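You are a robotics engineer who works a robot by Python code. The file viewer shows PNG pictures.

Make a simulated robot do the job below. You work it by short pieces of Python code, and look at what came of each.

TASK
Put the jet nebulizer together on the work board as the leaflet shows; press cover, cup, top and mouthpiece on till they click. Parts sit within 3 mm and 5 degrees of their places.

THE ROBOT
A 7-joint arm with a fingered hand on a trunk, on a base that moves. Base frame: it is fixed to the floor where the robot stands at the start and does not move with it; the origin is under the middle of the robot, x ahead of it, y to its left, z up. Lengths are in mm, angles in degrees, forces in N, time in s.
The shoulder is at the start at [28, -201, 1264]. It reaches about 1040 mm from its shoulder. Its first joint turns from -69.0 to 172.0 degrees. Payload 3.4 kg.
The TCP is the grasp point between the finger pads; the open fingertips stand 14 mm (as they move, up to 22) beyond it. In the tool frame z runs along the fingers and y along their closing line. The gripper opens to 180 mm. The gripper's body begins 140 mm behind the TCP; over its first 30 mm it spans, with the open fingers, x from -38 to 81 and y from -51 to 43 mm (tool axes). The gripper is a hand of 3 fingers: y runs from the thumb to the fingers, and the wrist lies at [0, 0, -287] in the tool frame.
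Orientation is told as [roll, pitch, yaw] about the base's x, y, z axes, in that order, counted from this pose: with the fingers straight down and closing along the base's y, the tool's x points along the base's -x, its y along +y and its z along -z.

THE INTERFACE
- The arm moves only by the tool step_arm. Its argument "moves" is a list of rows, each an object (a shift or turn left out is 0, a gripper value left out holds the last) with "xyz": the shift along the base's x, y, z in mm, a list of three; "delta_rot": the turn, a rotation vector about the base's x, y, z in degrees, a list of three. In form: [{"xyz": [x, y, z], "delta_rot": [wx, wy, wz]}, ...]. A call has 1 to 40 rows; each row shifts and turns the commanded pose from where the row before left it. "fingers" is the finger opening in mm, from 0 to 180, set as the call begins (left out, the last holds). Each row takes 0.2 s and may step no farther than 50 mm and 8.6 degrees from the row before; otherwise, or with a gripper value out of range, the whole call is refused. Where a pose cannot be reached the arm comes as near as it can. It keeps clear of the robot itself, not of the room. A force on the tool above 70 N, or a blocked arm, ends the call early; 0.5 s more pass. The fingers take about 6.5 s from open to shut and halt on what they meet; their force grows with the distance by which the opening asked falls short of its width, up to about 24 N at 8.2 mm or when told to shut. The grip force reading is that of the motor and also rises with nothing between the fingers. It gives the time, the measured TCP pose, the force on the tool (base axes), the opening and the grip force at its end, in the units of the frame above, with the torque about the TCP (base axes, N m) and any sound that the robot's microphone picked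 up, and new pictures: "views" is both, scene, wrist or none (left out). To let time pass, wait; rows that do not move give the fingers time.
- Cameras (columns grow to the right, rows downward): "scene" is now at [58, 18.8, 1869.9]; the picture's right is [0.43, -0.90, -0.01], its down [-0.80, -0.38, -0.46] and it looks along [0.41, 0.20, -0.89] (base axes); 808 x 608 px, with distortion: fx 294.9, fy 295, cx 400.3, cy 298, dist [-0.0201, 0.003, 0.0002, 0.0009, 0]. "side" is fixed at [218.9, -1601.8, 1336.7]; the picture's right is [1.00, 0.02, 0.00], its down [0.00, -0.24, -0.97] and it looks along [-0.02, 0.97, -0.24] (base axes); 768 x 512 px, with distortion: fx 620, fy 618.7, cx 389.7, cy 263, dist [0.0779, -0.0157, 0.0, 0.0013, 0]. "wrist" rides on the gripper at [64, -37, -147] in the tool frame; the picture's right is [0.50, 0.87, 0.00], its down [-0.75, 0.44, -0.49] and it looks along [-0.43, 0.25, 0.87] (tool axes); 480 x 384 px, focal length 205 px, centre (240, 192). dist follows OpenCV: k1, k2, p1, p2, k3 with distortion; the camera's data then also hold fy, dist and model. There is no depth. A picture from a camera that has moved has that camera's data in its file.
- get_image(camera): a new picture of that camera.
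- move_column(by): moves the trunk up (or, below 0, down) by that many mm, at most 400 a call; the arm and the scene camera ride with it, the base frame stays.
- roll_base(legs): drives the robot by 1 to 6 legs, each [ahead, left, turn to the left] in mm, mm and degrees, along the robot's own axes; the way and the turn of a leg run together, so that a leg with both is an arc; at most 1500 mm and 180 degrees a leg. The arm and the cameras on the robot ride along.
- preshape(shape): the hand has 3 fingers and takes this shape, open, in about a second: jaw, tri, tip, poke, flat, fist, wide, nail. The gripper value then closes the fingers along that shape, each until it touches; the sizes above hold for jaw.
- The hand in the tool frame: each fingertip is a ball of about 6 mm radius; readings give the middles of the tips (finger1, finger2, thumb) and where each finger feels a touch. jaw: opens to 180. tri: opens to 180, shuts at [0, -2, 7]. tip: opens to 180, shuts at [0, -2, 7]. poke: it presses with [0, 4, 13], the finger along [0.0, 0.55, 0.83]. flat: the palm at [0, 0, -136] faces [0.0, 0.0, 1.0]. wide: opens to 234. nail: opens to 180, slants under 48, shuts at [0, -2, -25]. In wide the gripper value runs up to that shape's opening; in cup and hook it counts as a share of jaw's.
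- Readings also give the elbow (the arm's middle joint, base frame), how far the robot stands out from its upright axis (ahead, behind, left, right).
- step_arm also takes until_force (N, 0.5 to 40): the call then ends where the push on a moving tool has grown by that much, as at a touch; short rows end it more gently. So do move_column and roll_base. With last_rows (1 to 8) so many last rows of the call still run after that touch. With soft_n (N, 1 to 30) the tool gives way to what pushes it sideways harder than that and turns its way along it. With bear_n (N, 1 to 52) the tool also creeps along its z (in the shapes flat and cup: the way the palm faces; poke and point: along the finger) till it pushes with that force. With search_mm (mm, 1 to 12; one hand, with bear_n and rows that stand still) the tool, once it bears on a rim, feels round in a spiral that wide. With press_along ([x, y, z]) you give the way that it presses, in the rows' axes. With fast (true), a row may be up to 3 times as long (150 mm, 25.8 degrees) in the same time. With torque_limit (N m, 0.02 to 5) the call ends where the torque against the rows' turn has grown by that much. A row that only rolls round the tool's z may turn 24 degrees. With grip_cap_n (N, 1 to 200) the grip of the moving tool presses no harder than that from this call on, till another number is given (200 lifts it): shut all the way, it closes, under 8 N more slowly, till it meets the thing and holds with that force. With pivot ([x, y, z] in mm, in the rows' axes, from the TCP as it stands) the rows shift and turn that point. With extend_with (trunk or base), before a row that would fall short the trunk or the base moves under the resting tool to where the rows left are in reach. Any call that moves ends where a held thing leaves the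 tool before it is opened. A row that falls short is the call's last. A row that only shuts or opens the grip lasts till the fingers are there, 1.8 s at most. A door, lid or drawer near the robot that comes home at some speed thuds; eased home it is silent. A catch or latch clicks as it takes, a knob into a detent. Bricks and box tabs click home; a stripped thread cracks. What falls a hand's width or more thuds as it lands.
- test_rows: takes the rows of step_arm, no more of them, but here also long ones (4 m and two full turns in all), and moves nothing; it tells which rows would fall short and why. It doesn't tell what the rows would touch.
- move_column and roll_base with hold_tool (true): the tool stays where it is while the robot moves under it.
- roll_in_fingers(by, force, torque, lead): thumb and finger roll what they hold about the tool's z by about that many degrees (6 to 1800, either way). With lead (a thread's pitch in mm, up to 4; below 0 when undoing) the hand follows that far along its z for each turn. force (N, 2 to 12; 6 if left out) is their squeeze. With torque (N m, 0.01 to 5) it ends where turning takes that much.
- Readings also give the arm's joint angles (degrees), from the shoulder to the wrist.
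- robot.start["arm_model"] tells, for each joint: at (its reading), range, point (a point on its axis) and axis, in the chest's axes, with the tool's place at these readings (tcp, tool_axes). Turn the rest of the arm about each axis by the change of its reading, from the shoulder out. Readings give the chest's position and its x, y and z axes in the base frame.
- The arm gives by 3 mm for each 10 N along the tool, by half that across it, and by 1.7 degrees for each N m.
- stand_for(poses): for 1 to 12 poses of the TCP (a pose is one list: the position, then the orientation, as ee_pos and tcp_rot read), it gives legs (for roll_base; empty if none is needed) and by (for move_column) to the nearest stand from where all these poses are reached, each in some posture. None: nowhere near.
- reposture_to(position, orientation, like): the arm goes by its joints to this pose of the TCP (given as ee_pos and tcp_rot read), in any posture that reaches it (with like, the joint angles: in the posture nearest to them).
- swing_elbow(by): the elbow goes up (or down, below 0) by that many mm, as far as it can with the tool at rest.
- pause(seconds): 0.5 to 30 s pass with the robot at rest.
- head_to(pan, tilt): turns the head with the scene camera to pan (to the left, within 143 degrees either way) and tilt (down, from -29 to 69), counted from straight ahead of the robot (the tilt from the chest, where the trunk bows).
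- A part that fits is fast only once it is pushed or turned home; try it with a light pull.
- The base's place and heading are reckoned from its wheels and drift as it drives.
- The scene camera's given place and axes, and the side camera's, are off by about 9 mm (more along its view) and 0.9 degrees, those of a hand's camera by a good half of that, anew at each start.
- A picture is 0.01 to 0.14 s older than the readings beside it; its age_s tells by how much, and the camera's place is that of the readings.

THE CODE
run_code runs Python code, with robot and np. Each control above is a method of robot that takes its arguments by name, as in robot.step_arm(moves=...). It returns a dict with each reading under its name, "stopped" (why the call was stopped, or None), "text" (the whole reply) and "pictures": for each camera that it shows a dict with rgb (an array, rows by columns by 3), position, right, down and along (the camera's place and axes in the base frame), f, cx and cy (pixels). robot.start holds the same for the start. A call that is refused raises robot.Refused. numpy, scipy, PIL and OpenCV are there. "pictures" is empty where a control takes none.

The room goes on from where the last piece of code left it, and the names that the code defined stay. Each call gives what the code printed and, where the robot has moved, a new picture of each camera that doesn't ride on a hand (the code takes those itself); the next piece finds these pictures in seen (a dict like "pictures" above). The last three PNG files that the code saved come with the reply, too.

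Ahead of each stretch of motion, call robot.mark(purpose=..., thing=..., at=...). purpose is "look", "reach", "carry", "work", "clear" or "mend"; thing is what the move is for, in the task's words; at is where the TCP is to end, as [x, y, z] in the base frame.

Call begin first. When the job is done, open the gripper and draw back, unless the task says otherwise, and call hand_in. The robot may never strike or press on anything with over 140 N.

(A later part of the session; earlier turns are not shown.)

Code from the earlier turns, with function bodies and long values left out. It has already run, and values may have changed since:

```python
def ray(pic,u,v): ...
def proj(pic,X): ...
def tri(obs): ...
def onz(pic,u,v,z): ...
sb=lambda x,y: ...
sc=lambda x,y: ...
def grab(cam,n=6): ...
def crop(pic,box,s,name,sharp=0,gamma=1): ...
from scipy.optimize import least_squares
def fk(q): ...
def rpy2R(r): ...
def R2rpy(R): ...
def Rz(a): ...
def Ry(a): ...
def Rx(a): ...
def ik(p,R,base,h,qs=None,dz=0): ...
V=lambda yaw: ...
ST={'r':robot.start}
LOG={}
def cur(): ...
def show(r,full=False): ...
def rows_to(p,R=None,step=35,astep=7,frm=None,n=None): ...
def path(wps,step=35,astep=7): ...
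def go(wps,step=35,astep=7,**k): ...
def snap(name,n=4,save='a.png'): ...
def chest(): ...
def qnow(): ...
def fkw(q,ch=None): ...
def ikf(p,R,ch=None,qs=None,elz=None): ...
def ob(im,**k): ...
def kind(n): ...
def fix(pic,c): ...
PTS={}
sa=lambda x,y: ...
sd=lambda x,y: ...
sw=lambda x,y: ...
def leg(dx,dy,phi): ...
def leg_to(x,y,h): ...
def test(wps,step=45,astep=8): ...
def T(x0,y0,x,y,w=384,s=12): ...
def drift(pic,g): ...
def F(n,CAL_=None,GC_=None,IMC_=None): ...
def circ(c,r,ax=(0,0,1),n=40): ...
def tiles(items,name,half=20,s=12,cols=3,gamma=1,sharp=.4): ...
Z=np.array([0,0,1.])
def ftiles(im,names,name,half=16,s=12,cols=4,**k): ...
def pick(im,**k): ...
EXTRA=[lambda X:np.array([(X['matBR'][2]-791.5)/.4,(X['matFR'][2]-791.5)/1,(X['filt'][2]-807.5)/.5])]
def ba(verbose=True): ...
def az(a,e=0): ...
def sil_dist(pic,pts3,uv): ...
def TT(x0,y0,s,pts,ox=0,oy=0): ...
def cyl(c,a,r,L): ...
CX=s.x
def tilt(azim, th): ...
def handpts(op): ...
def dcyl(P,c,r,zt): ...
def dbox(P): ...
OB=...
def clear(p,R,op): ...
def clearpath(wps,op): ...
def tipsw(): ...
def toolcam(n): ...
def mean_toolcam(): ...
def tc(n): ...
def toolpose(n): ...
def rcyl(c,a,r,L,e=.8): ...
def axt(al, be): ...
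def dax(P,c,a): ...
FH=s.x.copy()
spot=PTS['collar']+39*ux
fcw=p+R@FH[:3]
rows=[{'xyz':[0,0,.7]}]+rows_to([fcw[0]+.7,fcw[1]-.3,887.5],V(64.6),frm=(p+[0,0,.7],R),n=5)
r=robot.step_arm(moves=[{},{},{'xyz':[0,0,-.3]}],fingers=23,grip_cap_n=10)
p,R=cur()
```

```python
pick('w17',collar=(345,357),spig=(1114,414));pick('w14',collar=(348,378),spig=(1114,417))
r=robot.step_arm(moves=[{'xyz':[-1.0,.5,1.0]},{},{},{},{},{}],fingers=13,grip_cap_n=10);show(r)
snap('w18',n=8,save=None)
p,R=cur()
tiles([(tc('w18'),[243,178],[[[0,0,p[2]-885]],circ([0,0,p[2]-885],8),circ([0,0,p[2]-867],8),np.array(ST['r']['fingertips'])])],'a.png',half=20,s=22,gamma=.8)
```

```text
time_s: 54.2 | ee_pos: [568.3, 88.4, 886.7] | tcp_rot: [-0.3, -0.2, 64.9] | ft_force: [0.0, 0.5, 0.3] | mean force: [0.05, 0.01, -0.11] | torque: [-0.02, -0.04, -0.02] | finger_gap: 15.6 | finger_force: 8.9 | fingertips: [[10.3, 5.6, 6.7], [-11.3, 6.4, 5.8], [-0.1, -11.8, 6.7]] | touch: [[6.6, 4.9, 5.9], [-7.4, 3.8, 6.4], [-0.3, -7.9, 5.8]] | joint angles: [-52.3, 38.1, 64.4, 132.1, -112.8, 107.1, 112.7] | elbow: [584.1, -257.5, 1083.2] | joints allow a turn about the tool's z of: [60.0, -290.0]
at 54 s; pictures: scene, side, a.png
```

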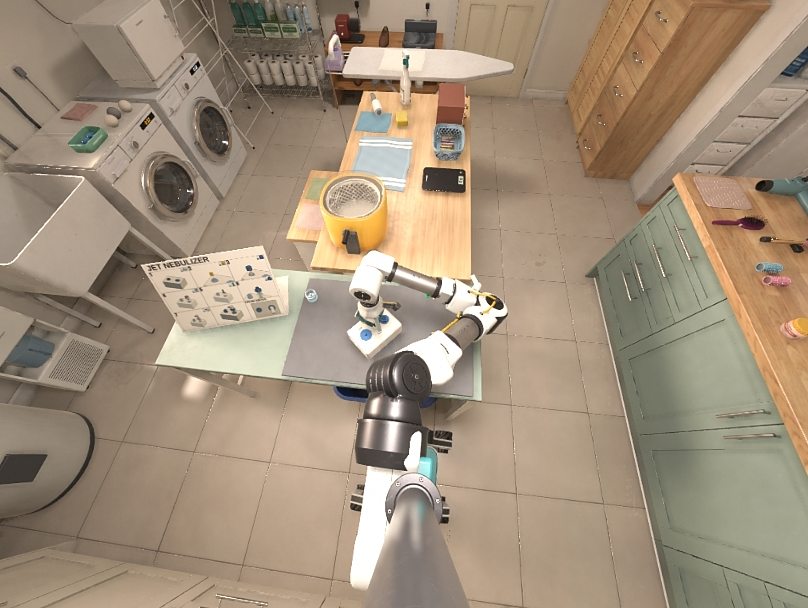

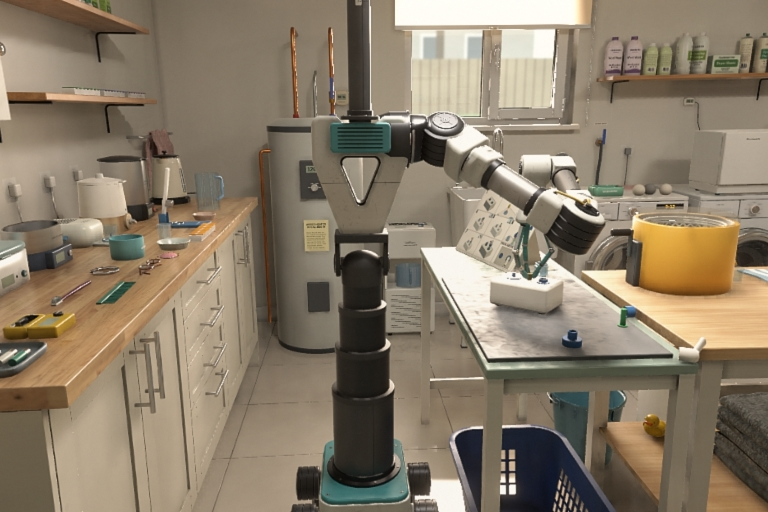

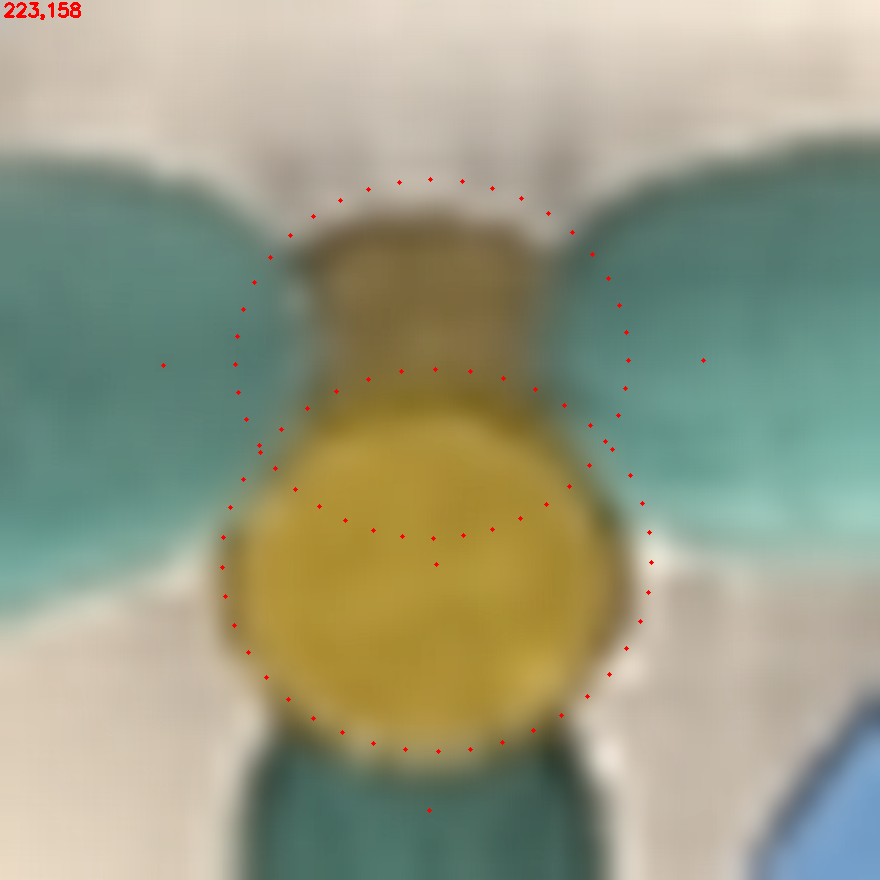

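```python
EXTRA[:]=[lambda X:np.array([(X['matBR'][2]-791.8)/.6,(X['matFR'][2]-791.8)/1,(X['filt'][2]-809.3)/.8])]
ba()
ft=np.array([-.9,.2,19.7])
p,R=cur();col=PTS['collar'].copy()
R=V(65);pt=col+[0,0,4]-R@ft;print(pt)
robot.mark(purpose='carry',thing='filter',at=(pt-[0,0,11]).tolist())
go([([p[0]+2,p[1]-1.5,pt[2]+1],R,8),(pt,R,14)])
snap('w19',n=8,save=None);LOG['D19']=grab('side',4)
p,R=toolpose('w19');print(p,R2rpy(R))
zc=p[2]-col[2]
tiles([(tc('w19'),[243,170],[circ([ft[0],ft[1],1.7],8),circ([ft[0],ft[1],zc+8.5],18),circ([ft[0],ft[1],zc],11)]),(F('D19'),col+[0,0,10])],'a.png',half=28,s=14,gamma=.8)
```

```text
w [-2.78, -2.59, -3.29, 0.02, 0.09, -0.22]
S [-3.18, -0.88, -1.67, -0.12, -0.86, -0.28]
D [-2.53, -5.0, -0.61, -0.31, -0.1, 0.49]
g0 [-0.53, 0.17, -0.01]
baf [772.7 -78.  837.9]
collar [601.2  62.8 877.4]
covo [813.1  24.  797.3]
estop [ 89.9 -53.  408.3]
filt [ 729.9 -132.6  808.8]
matBR [ 821.5 -258.   791.5]
matFR [ 405.5 -294.9  790.4]
mo [ 830.6 -266.   797.1]
outlet [ 612.  -210.8  826. ]
spig [531.1 112.2 883.9]
0.5760786354362842 [('w0', 'filt', array([0.3, 2.1])), ('w0', 0, array([-1.8,  0.9]))]
[601.   61.9 901.1]
time_s: 55.9 | ee_pos: [600.1, 61.4, 902.2] | tcp_rot: [0.2, 0.0, 64.9] | ft_force: [0.2, -0.4, -0.2] | torque: [0.0, 0.02, 0.0] | finger_gap: 15.7 | finger_force: 9.3 | fingertips: [[10.3, 5.6, 6.7], [-11.3, 6.4, 5.8], [-0.1, -11.8, 6.7]] | touch: [[6.2, 4.0, 6.6], [-7.1, 4.6, 6.1], [-0.8, -7.7, 6.4]] | joint angles: [-55.3, 34.7, 71.9, 129.2, -110.2, 108.1, 104.6] | elbow: [568.4, -282.2, 1091.3] | joints allow a turn about the tool's z of: [70.0, -280.0]
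[600.2  59.7 903.3] [ 0.2  0.  64.9]
at 56 s; pictures: scene, side, a.png
```

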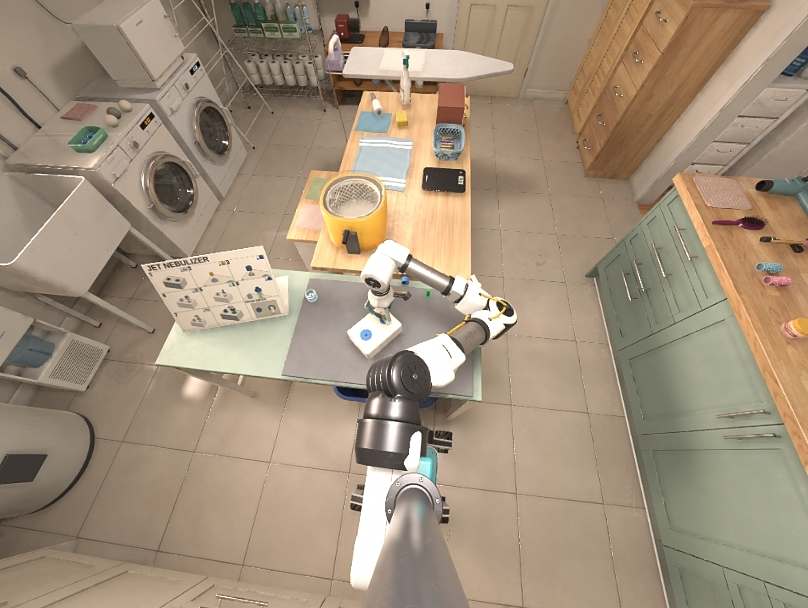

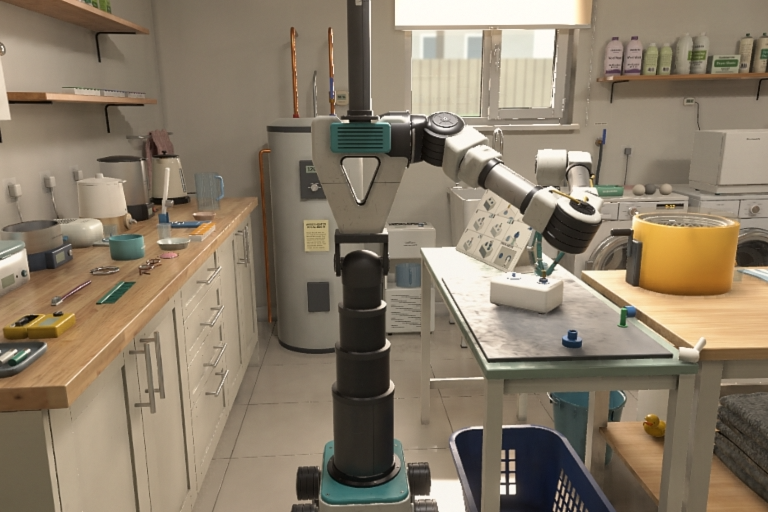

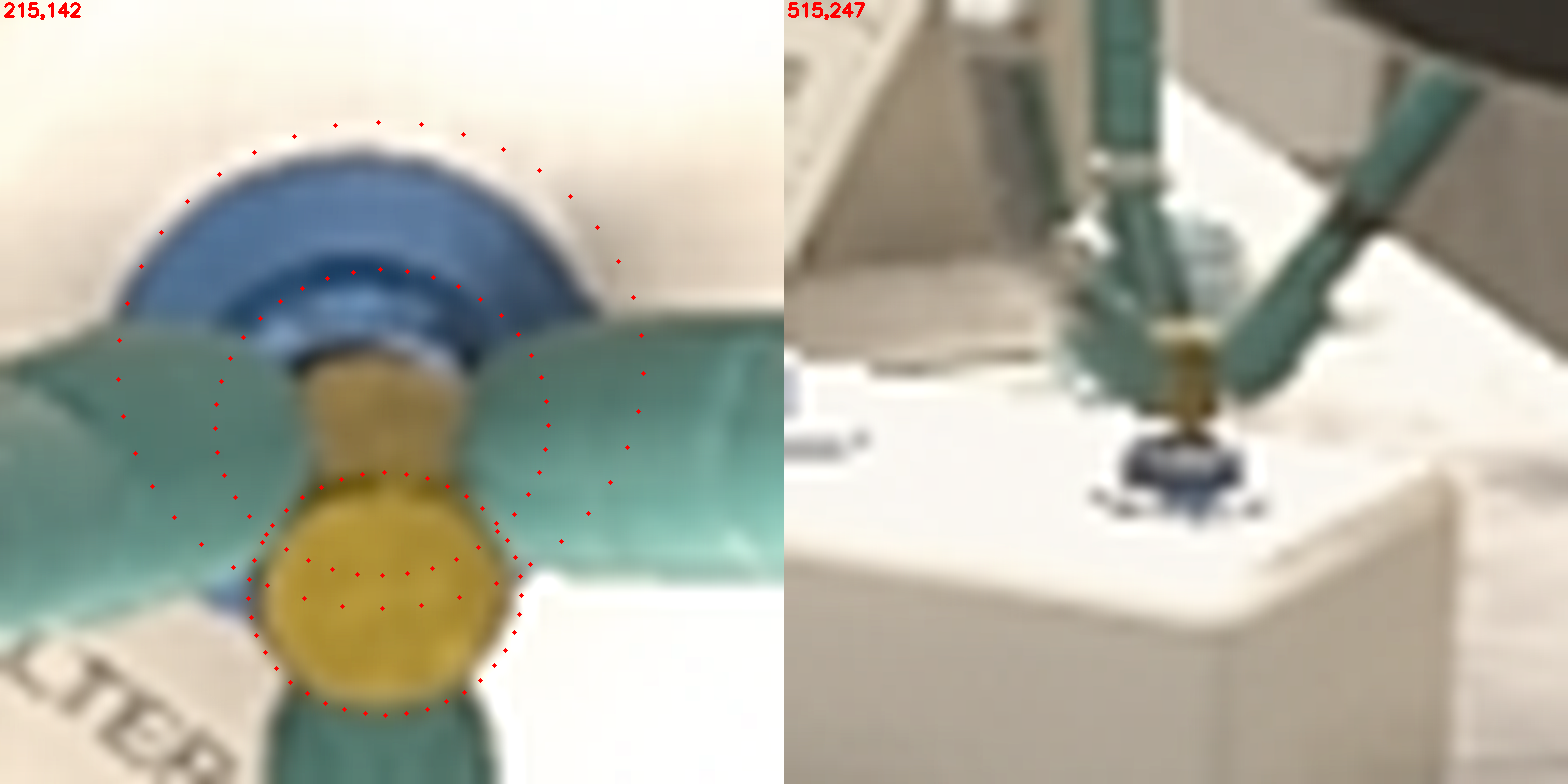

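```python
r=robot.step_arm(moves=[{'xyz':[1.3,1.9,-1.5]},{'xyz':[0,0,-1.5]}]+[{'xyz':[0,0,-1.5]}]*9,until_force=3);show(r)
snap('w20',n=8,save=None);LOG['D20']=grab('side',4)
p,R=toolpose('w20');print(p,R2rpy(R))
zc=p[2]-col[2]
tiles([(tc('w20'),[243,175],[circ([ft[0],ft[1],1.7],8),circ([ft[0],ft[1],zc+8.5],18),circ([ft[0],ft[1],zc],11)]),(F('D20'),col+[0,0,10])],'a.png',half=28,s=14,gamma=.8)
```

```text
time_s: 58.4 | ee_pos: [601.0, 62.7, 891.2] | tcp_rot: [0.2, 0.0, 64.9] | ft_force: [-0.3, 0.7, 0.5] | torque: [0.05, -0.03, 0.02] | finger_gap: 16.0 | finger_force: 9.1 | fingertips: [[9.9, 6.0, 6.8], [-9.9, 6.1, 5.6], [-0.1, -11.8, 6.7]] | touch: [[6.9, 3.7, 4.8], [-6.7, 5.1, 6.8], [0.0, -7.6, 6.3]] | joint angles: [-55.1, 34.4, 70.2, 128.6, -111.5, 106.9, 104.2] | elbow: [570.5, -282.1, 1088.1] | joints allow a turn about the tool's z of: [70.0, -280.0] | stopped in row 10: the force on the tool changed by as much as was asked; the commanded pose now lies on the row's line, as far along as the tool got
[601.8  61.  891.6] [ 0.2  0.1 64.8]
at 58 s; pictures: scene, side, a.png
```

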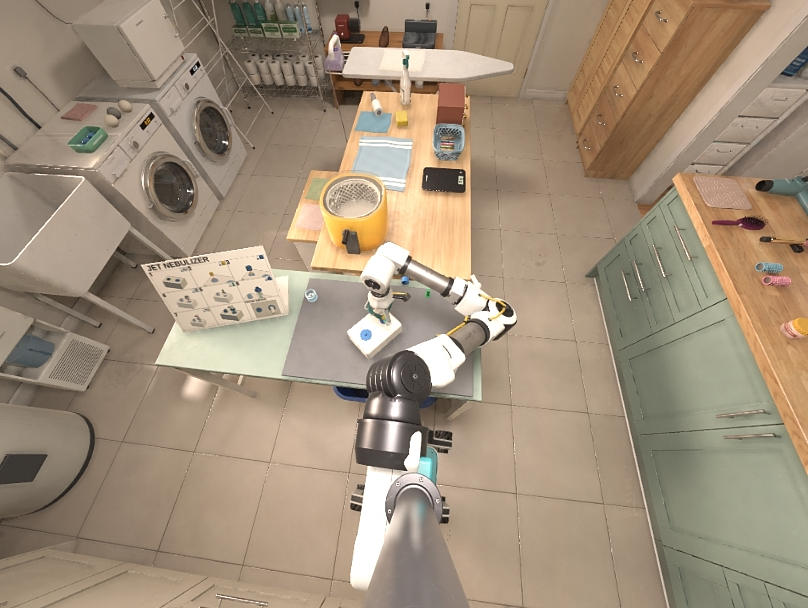

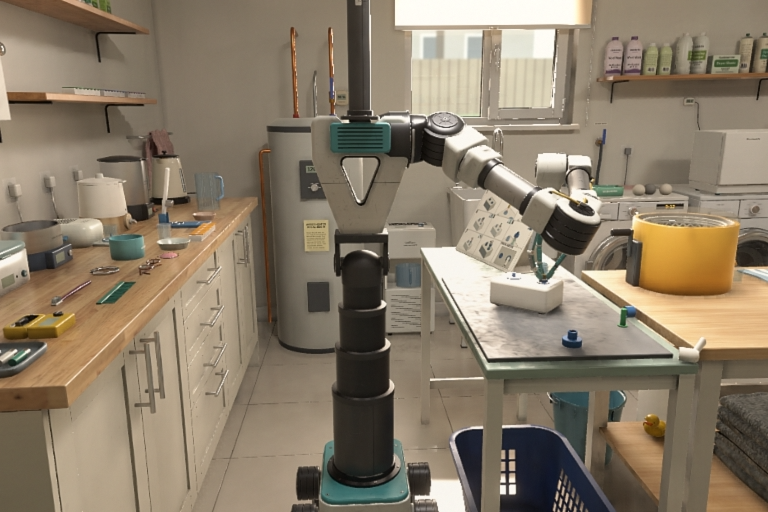

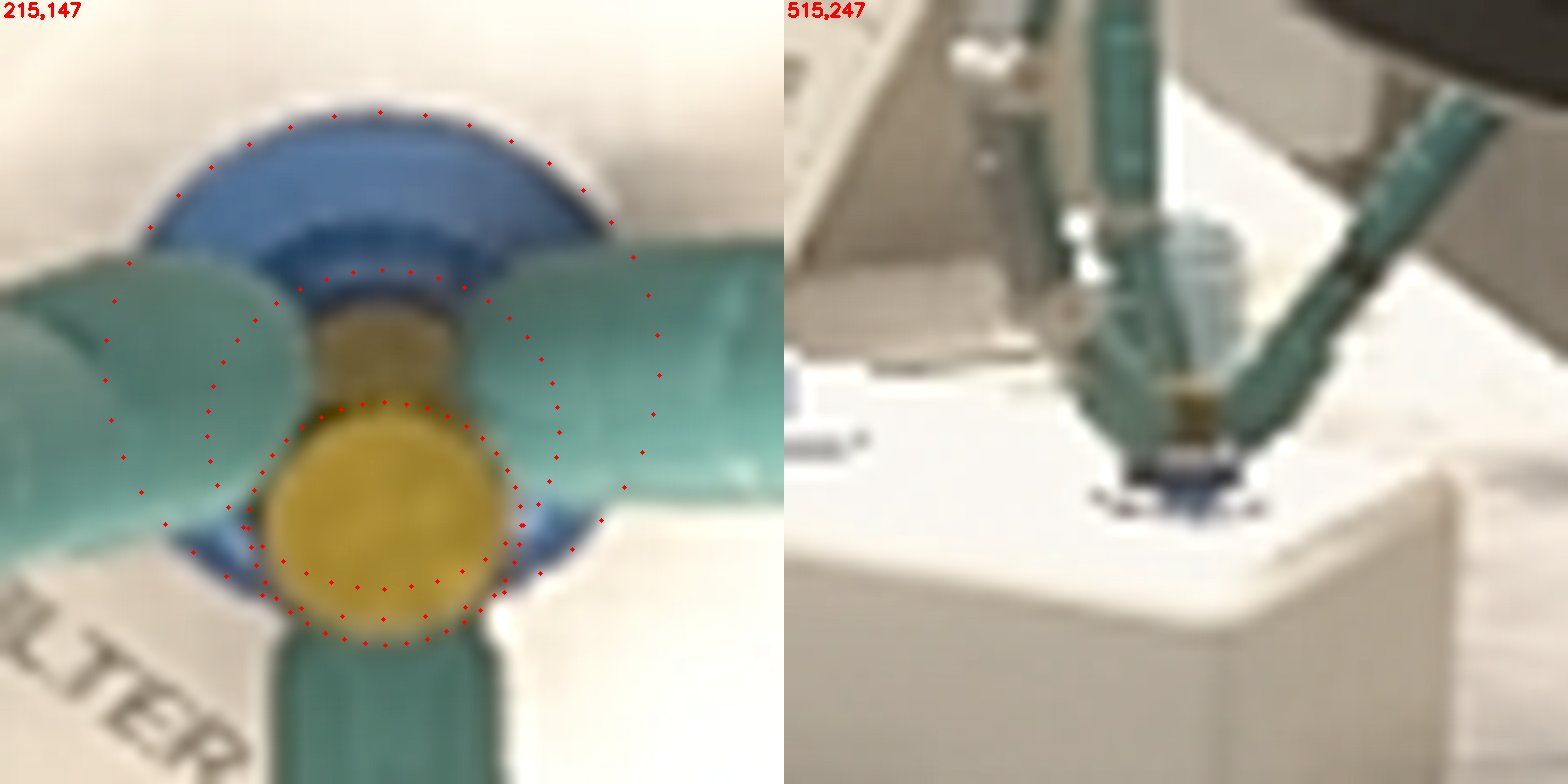

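```python
robot.mark(purpose='clear',thing='filter',at=[601,62.7,912])
r=robot.step_arm(moves=[{},{},{'xyz':[0,0,2]},{'xyz':[0,0,8]},{'xyz':[0,0,11]}],fingers=46);show(r)
snap('w21',n=8,save=None);LOG['D21']=grab('side',8)
p,R=toolpose('w21');print(p,R2rpy(R))
mm=[circ([col[0],col[1],887],8),circ(col-8.5*Z,18)]
tiles([(F('w21'),col,mm),(F('D21'),col+[0,0,5],mm)],'a.png',half=24,s=14,gamma=.8)
cv_=CX[:3]
tiles([(F(n),cv_) for n in ('w9','w8','w6','w5','D21','w16')],'b.png',half=20,s=13,gamma=.8)
```

```text
time_s: 61.0 | ee_pos: [601.3, 63.3, 911.6] | tcp_rot: [0.2, 0.0, 65.0] | ft_force: [0.1, 0.7, -0.6] | torque: [0.02, 0.01, 0.04] | finger_gap: 46.6 | finger_force: 0.2 | fingertips: [[25.0, 15.4, 6.8], [-25.0, 15.3, 7.1], [0.3, -29.6, 7.1]] | joint angles: [-55.1, 35.7, 73.2, 129.2, -109.0, 109.4, 105.3] | elbow: [574.4, -275.3, 1094.6] | joints allow a turn about the tool's z of: [70.0, -280.0]
[600.7  61.8 913. ] [ 0.2  0.  64.9]
at 61 s; pictures: scene, side, a.png, b.png
```

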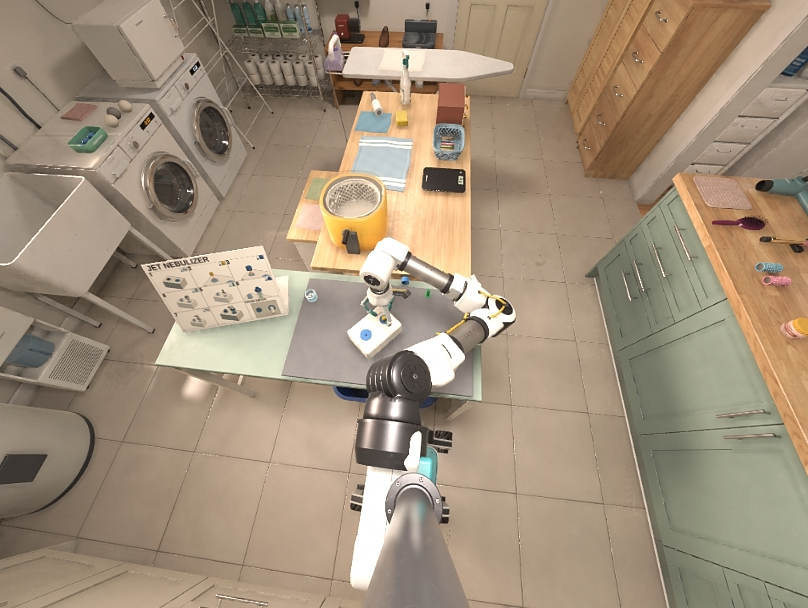

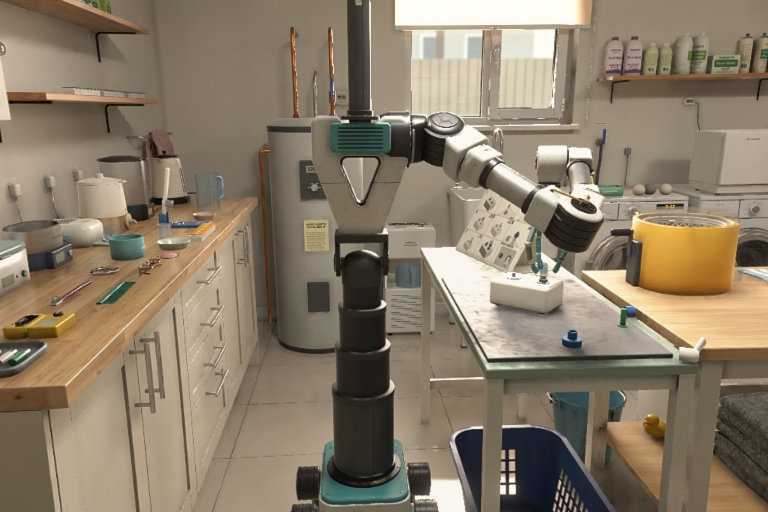

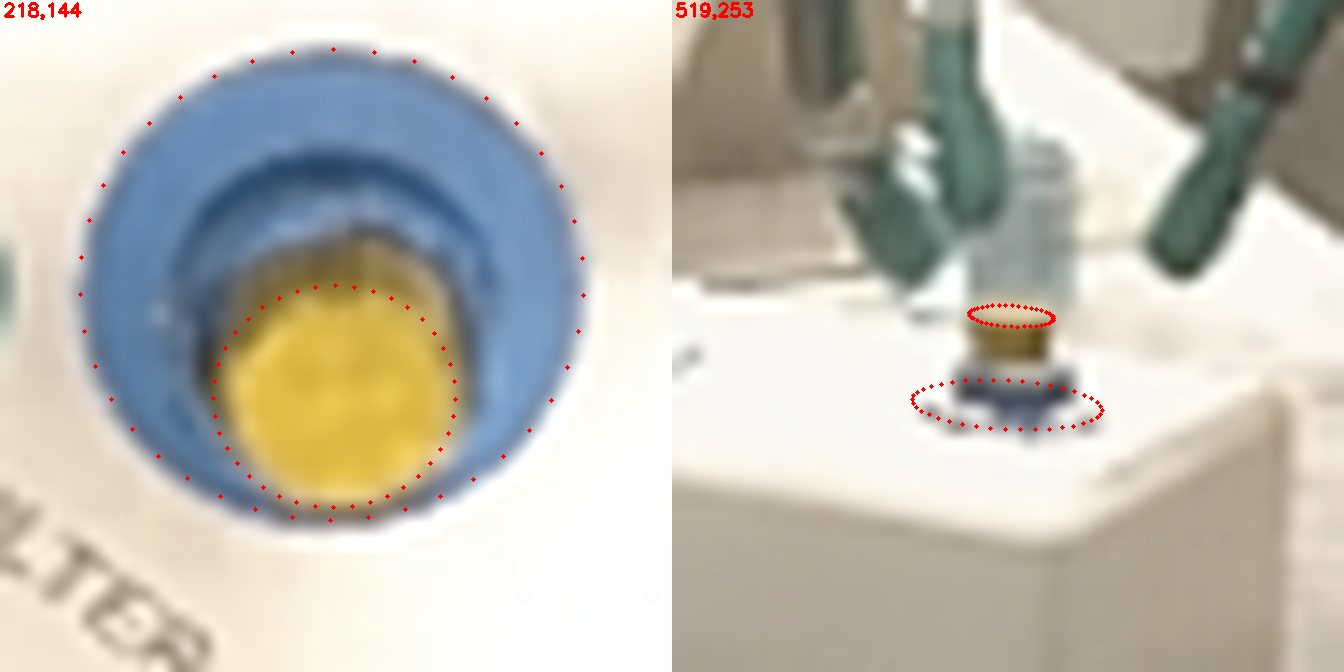

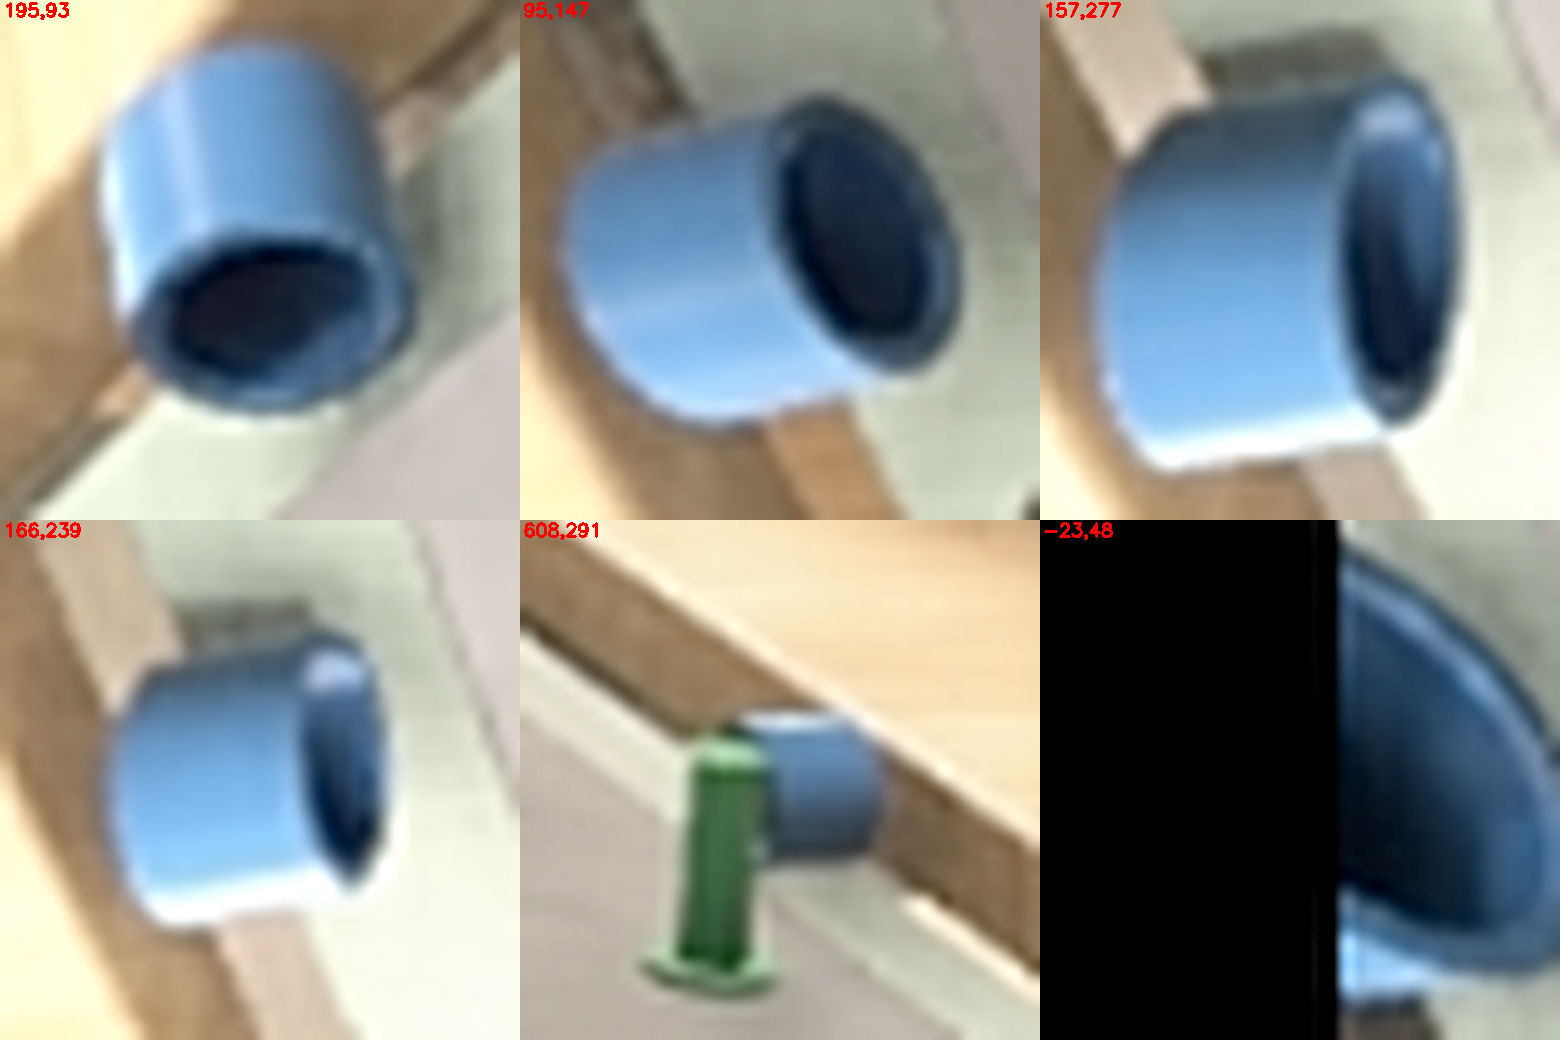

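```python
ob('w9',covo=(195+272/13,93+317/13),baf=(631/2.5,213/2.5));ba(False)
E={'w9':TT(195,93,13,[(105,150),(150,85),(200,55),(260,42),(320,60),(358,105),(378,170),(400,240),(412,295),(385,360),(330,398),(260,412),(190,395),(140,350),(118,290),(105,220)]),
'w8':TT(95,147,13,[(600,152),(680,128),(760,108),(820,95),(890,130),(940,200),(962,280),(940,350),(890,376),(820,395),(750,418),(690,420),(630,385),(585,320),(563,240),(575,180)],520),
'w6':TT(157,277,13,[(1170,120),(1250,98),(1330,85),(1390,75),(1440,115),(1460,220),(1450,340),(1420,412),(1340,440),(1250,460),(1170,474),(1120,420),(1097,320),(1103,230),(1130,160)],1040),
'w5':TT(166,239,13,[(150,665),(230,652),(320,633),(365,665),(387,770),(378,850),(290,905),(190,928),(135,885),(110,790),(120,715)],0,520),
'D21':TT(608,291,13,[(770,708),(835,708),(872,740),(886,795),(868,848),(830,865),(785,866),(725,728)],520,520)}
names=list(E)
def f(x):
    C=rcyl(np.array(x[:3]),az(x[3],x[6]),x[4],x[5],.8);r=[]
    for i,n in enumerate(names): r+= [sil_dist(F(n),C,E[n]+x[7+2*i:9+2*i])/.25,x[7+2*i:9+2*i]/.6]
    return np.r_[np.concatenate(r),x[6]/3]
s=least_squares(f,np.r_[826,27,797,10,14,24,0,np.zeros(10)]);print('cover',s.x,np.sqrt(np.mean(s.fun**2)));CX=s.x[:7]
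crop(LOG['w9'],(120,0,380,190),5,'a.png',.3)
crop(LOG['w6'],(0,0,240,384),3.5,'b.png',.3)
crop(LOG['w8'],(0,0,220,340),3.5,'c.png',.3)
```

```text
0.5700213745446164 [('w0', 'filt', array([0.3, 2. ]))]
cover [825.2  26.9 796.4  10.3  15.4  22.8   0.9   0.3  -0.1   0.    0.4  -0.4
  -0.   -0.2   0.1  -0.5  -0.3] 0.9768855403918
at 61 s; pictures: a.png, b.png, c.png
```

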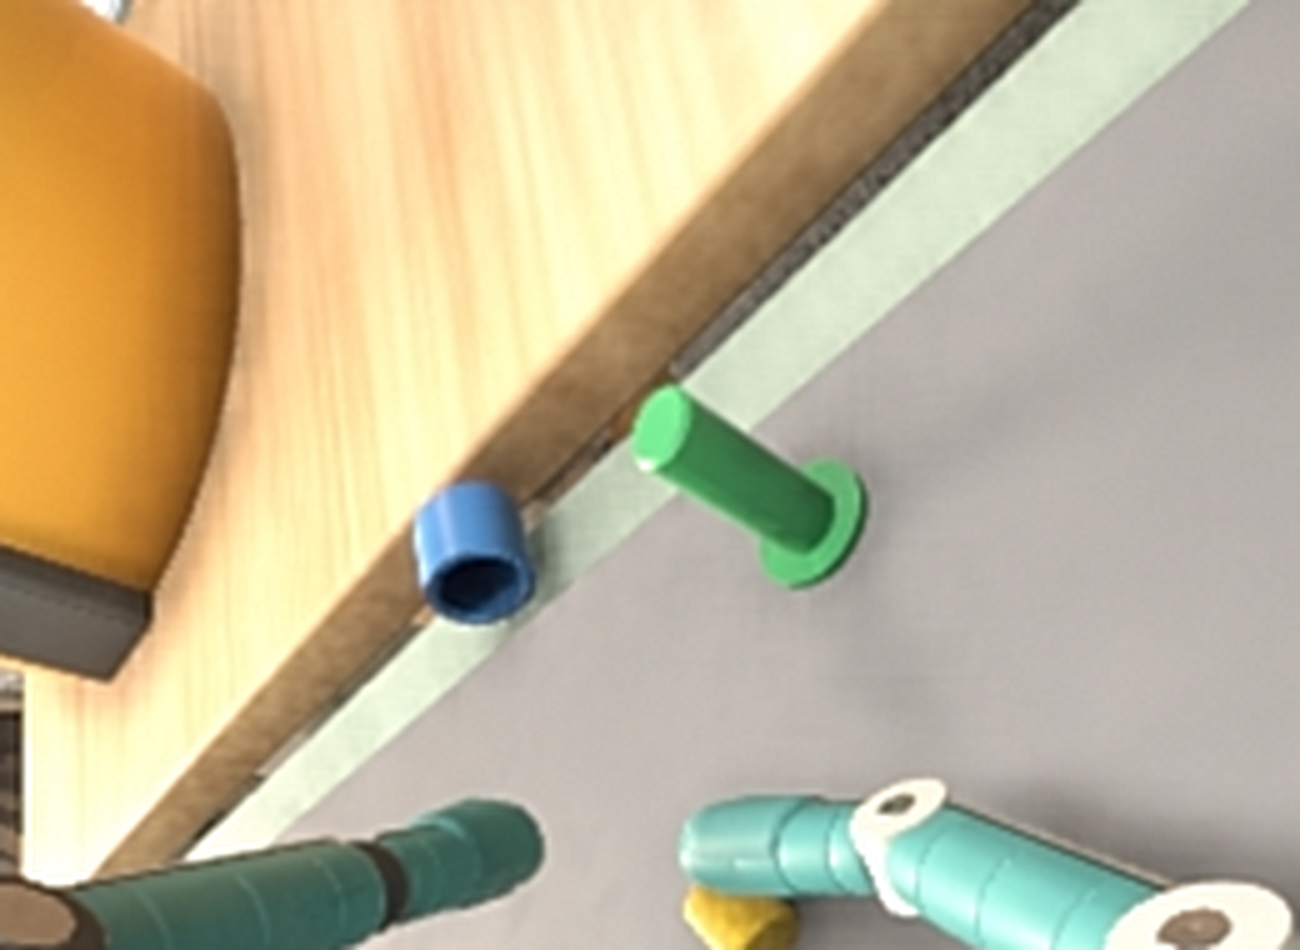

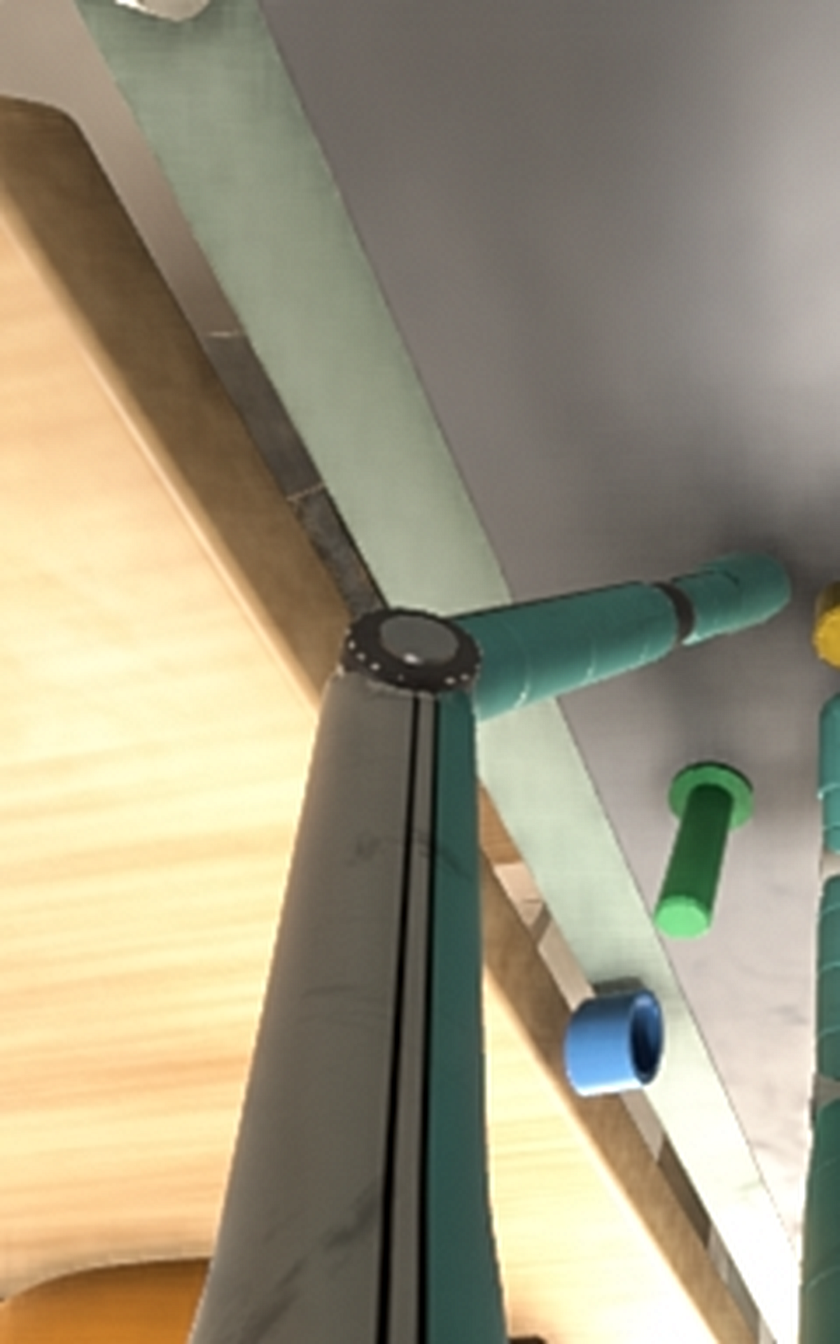

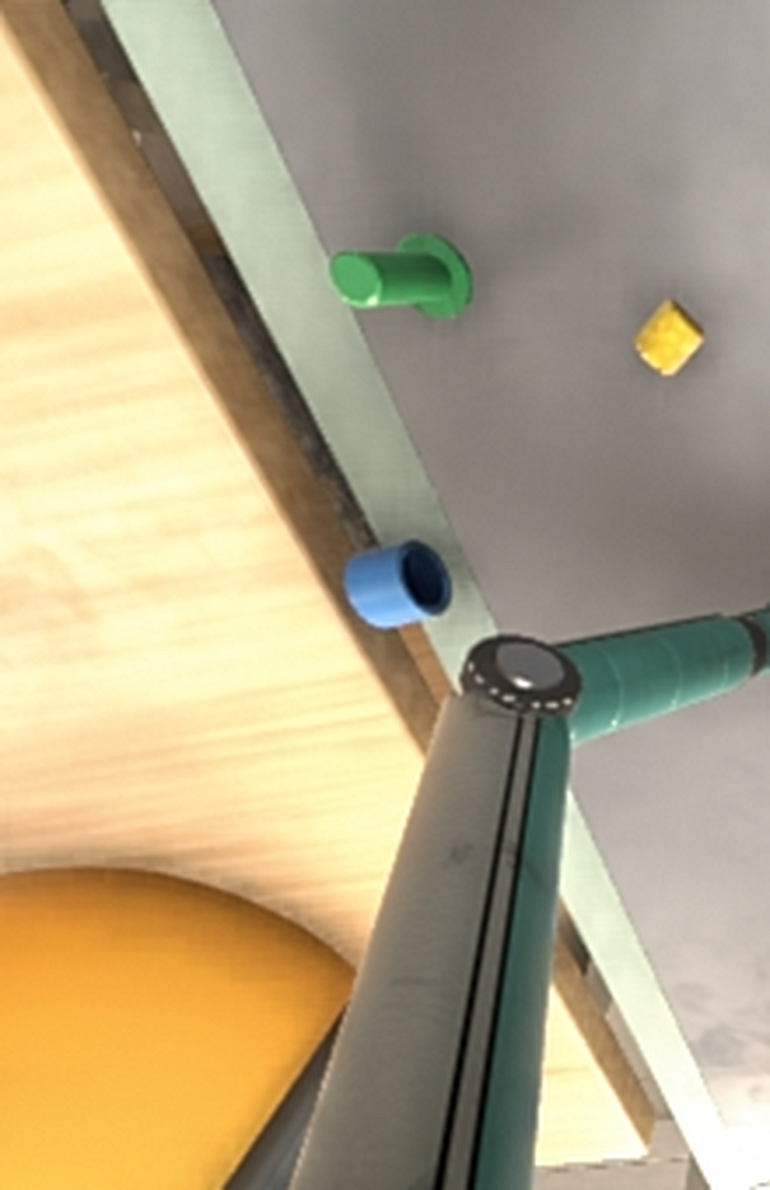

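```python
def fitline(obs,z0):
    def f(x):
        r=[]
        for n,uv in obs:
            P=F(n);a=np.array([x[0],27,x[2]]);d=np.array([x[1],1,0]);nn=np.cross(a-P['position'],d);nn/=np.linalg.norm(nn)
            r+=[P['f']*(ray(P,*q)[1]@nn) for q in uv]
        return np.array(r)
    s=least_squares(f,[840,-.09,z0]);print(np.round(s.x,3).tolist(),s.fun);return s.x
wood=fitline([('w9',TT(120,0,5,[(882,0),(600,322),(450,480),(300,650),(100,872)])),('w6',TT(0,0,3.5,[(0,210),(160,465),(315,715),(490,985),(600,1160)])),('w8',TT(0,0,3.5,[(5,20),(160,305),(320,590),(420,760)])),('D21',TT(608,291,13,[(590,520),(1040,842)],520,520))],805)
green=fitline([('w9',TT(120,0,5,[(1085,0),(690,375),(560,500),(400,650),(190,857)])),('w6',TT(0,0,3.5,[(75,0),(240,325),(385,605),(540,895),(590,985),(660,1120)])),('w8',TT(0,0,3.5,[(103,0),(240,280),(375,535),(600,980)]))],781)
matl=fitline([('w9',TT(120,0,5,[(1250,0),(760,425),(570,590),(270,845)])),('w6',TT(0,0,3.5,[(260,0),(400,335),(510,595),(640,905),(700,1045)])),('w8',TT(0,0,3.5,[(212,0),(325,250),(440,500),(495,620)]))],791)
```

```text
[857.842, -0.094, 795.38] [ 0.3 -0.8  0.  -0.5 -0.7  0.2  0.3  0.7 -0.1 -0.1 -1.5 -0.4  0.5  0.3
  1.5  0.4]
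[837.114, -0.09, 779.863] [-0.   0.1 -0.   0.3 -0.6 -0.3  0.3  0.6 -0.  -0.6 -0.5 -0.7  0.4 -0.1
  0.8]
[798.161, -0.089, 790.417] [ 0.7  0.  -0.4 -0.3 -0.4  0.1  0.2  0.7  0.6 -0.5 -0.3 -0.5 -0.5]
at 61 s; pictures: none, as the robot has not moved
```

```python
ca=CX[3];cc_=CX[:3].copy()
def dwood(P):
    a=(856-0.094*(P[:,1]-27)-P[:,0]);b=P[:,2]-797.5;c=-240-P[:,1]
    d=np.stack([a,b,c],1);return np.linalg.norm(np.maximum(d,0),axis=1)+np.minimum(d.max(1),0)
OB['wood']=dwood
def dmat(P):
    d=np.stack([P[:,0]-(798-0.089*(P[:,1]-27)),P[:,2]-791.8,(-258+0.089*(P[:,0]-821.5))-P[:,1]],1);return np.linalg.norm(np.maximum(d,0),axis=1)+np.minimum(d.max(1),0)
OB['mat']=dmat;OB['green']=lambda P:P[:,2]-781
P21=F('D21');Sx=F('S0')
print('fryer',onz(Sx,452,177,1015),onz(Sx,420,180,1015),onz(Sx,486,178,1015),tri([(Sx,452,177),(F('D0'),686,219)]),tri([(Sx,439,232),(F('D0'),612,232)]))
def tool_ang(a): return np.array([np.cos(np.radians(a)),np.sin(np.radians(a)),0])
for third,yaw in ((30,ca+30),(270,ca-90)):
  for th in (40,37,34):
    Rg=tilt(ca+180,th)@V(yaw);pm=-12*tool_ang(third)+[0,0,6.5]
    pg=cc_+5.5*az(ca)-Rg@pm
    print(third,th,pg,clear(pg,Rg,44));print(ikf(pg,Rg))
    test([([760,40,890],tilt(ca+180,th*.6)@V(yaw)),(pg+[-12,-2,35],Rg),(pg,Rg)])
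```

```text
fryer [1042.2  289.3 1015. ] [ 969.4  401.6 1015. ] [1096.8  160.8 1015. ] (array([1065.6,  294.7,  998.2]), [2.745692740324826, 2.745692740324795]) (array([818.6, 237. , 962.3]), [19.2756040999197, 19.275604099919708])
30 40 [825.7  27.  809.1] {'mat': 23.2, 'comp': 139.5, 'topdisc': 268.4, 'topout': 281.1, 'baffle': 88.6, 'fryer': 23.2, 'fryhandle': 97.2, 'wood': -0.3, 'green': 6.5}
(array([  -2.6,   68.8,   74.2,    7. , -164. ,  114.9,   55. ]), 4.1, array([ 674. ,  -28.8, 1153.6]))
would fall short: row 8 (row 8: joint 4 at its end (1 is at the shoulder); short by 6.0 mm and 0.0 degrees; another posture of the arm reaches the last pose; with extend_with the robot looks for a place from which the rows are in reach)
30 37 [825.1  26.9 808.9] {'mat': 21.5, 'comp': 137.1, 'topdisc': 267.4, 'topout': 279.5, 'baffle': 87.5, 'fryer': 24.1, 'fryhandle': 96.9, 'wood': 0.9, 'green': 6.6}
(array([-28.5,  75.4,  -8.1,  17.9, -54.7, 103.8,  62. ]), 0.0, array([ 677.2,  -52.5, 1160.4]))
every row is in reach
30 34 [824.4  26.7 808.5] {'mat': 19.7, 'comp': 134.8, 'topdisc': 266.0, 'topout': 277.4, 'baffle': 86.4, 'fryer': 26.5, 'fryhandle': 96.4, 'wood': 2.0, 'green': 6.7}
(array([-42.7,  70.7,  26.9,  28. , -74.6, 102.7,  68.7]), 0.0, array([ 676.7,  -88.3, 1162.4]))
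every row is in reach
270 40 [825.7  27.  809.1] {'mat': 23.2, 'comp': 139.5, 'topdisc': 268.4, 'topout': 281.1, 'baffle': 88.6, 'fryer': 10.2, 'fryhandle': 65.0, 'wood': -0.3, 'green': 6.5}
(array([  -1.6,   71.2,   72.9,    2. , -164. ,  112.4,  172. ]), 11.5, array([ 677.9,  -25.1, 1168.7]))
would fall short: row 12, 13, 14, 15, 16, 17, 18, 19 (row 12: joint 6, 7 at its end (1 is at the shoulder); short by 7.0 mm and 7.0 degrees; another posture of the arm reaches the last pose; with extend_with the robot looks for a place from which the rows are in reach)
270 37 [825.1  26.9 808.9] {'mat': 21.5, 'comp': 137.1, 'topdisc': 267.4, 'topout': 279.5, 'baffle': 87.5, 'fryer': 14.8, 'fryhandle': 61.8, 'wood': 0.9, 'green': 6.6}
(array([  -1.8,   71.4,   73.3,    2. , -164. ,  110.9,  172. ]), 12.4, array([ 678.2,  -25.5, 1169.8]))
would fall short: row 12, 13, 14, 15, 16, 17, 18, 19 (row 12: joint 6, 7 at its end (1 is at the shoulder); short by 7.0 mm and 7.0 degrees; another posture of the arm reaches the last pose; with extend_with the robot looks for a place from which the rows are in reach)
270 34 [824.4  26.7 808.5] {'mat': 19.7, 'comp': 134.8, 'topdisc': 266.0, 'topout': 277.4, 'baffle': 86.4, 'fryer': 19.7, 'fryhandle': 59.1, 'wood': 2.0, 'green': 6.7}
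(array([  -1.9,   71.5,   73.7,    2. , -164. ,  109.5,  172. ]), 20.3, array([ 678.4,  -25.9, 1170.7]))
would fall short: row 12, 13, 14, 15, 16, 17, 18, 19 (row 12: joint 6, 7 at its end (1 is at the shoulder); short by 6.0 mm and 7.0 degrees; another posture of the arm reaches the last pose; with extend_with the robot looks for a place from which the rows are in reach)
at 61 s; pictures: scene, side
```

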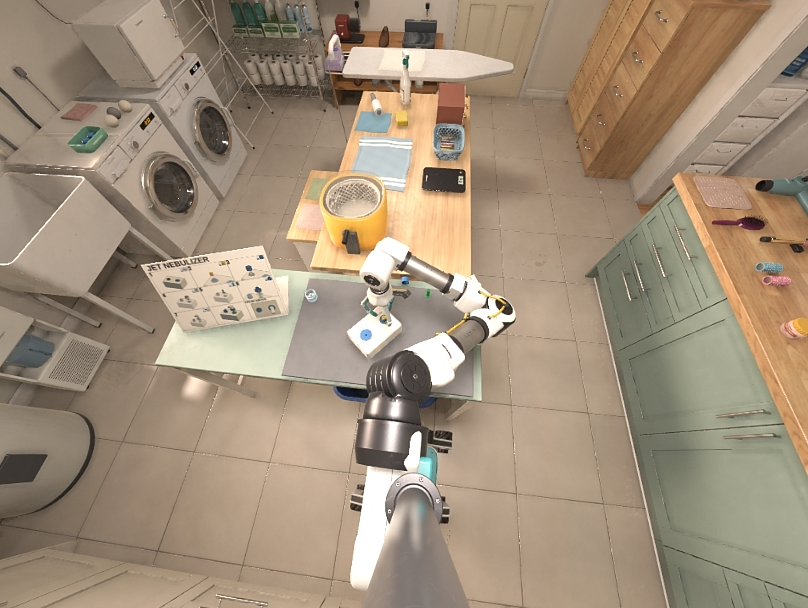

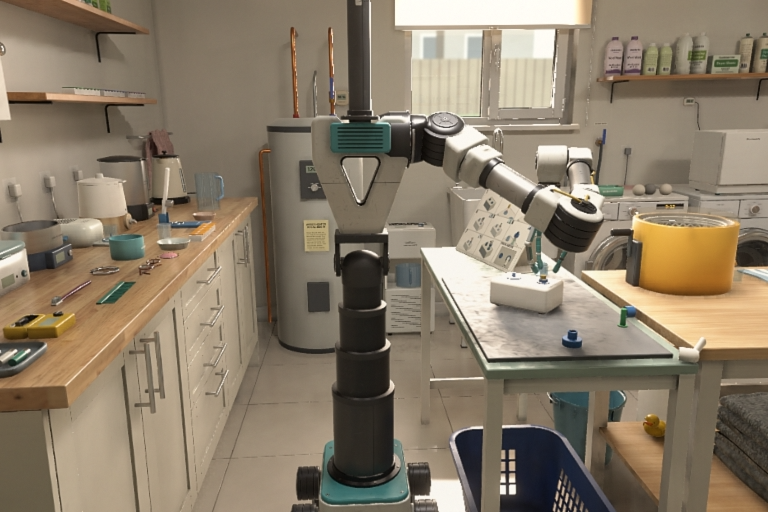

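```python
OB['fryer']=lambda P:dcyl(P,[1052,293],145,1005)
Rg=tilt(ca+180,35)@V(ca+30);pm=-12*tool_ang(30)+[0,0,6.5]
pg=cc_+5*az(ca)-Rg@pm
wp=[([750,40,900],tilt(ca+180,20)@V(50)),(pg+[-8,-1,30],Rg)]
print(clearpath(wp,46))
robot.mark(purpose='reach',thing='cover',at=pg.tolist())
if test(wp+[(pg,Rg)],35,7):
    go(wp)
    snap('w22',save='b.png');LOG['D22']=grab('side',4)
    mc=[rcyl(cc_,az(ca),15.4,22.8)[::3]]
    tiles([(F('w22'),cc_,mc),(F('D22'),cc_,mc+[tipsw()])],'a.png',half=28,s=13)
```

```text
{'mat': 33.2, 'comp': 25.1, 'topdisc': 239.2, 'topout': 245.0, 'baffle': 78.8, 'fryer': 69.8, 'fryhandle': 67.0, 'wood': 31.2, 'green': 36.3}
every row is in reach
time_s: 63.9 | ee_pos: [815.7, 23.5, 839.4] | tcp_rot: [19.1, 30.0, 45.4] | ft_force: [-0.4, 0.3, 0.1] | torque: [0.03, 0.0, 0.02] | finger_gap: 46.6 | finger_force: 0.0 | fingertips: [[25.0, 15.4, 6.8], [-25.0, 15.3, 7.1], [0.3, -29.6, 7.1]] | joint angles: [-44.8, 63.3, 54.3, 39.5, -96.7, 112.7, 75.5] | elbow: [667.2, -123.4, 1148.6] | joints allow a turn about the tool's z of: [90.0, -240.0]
at 64 s; pictures: scene, side, b.png, a.png
```

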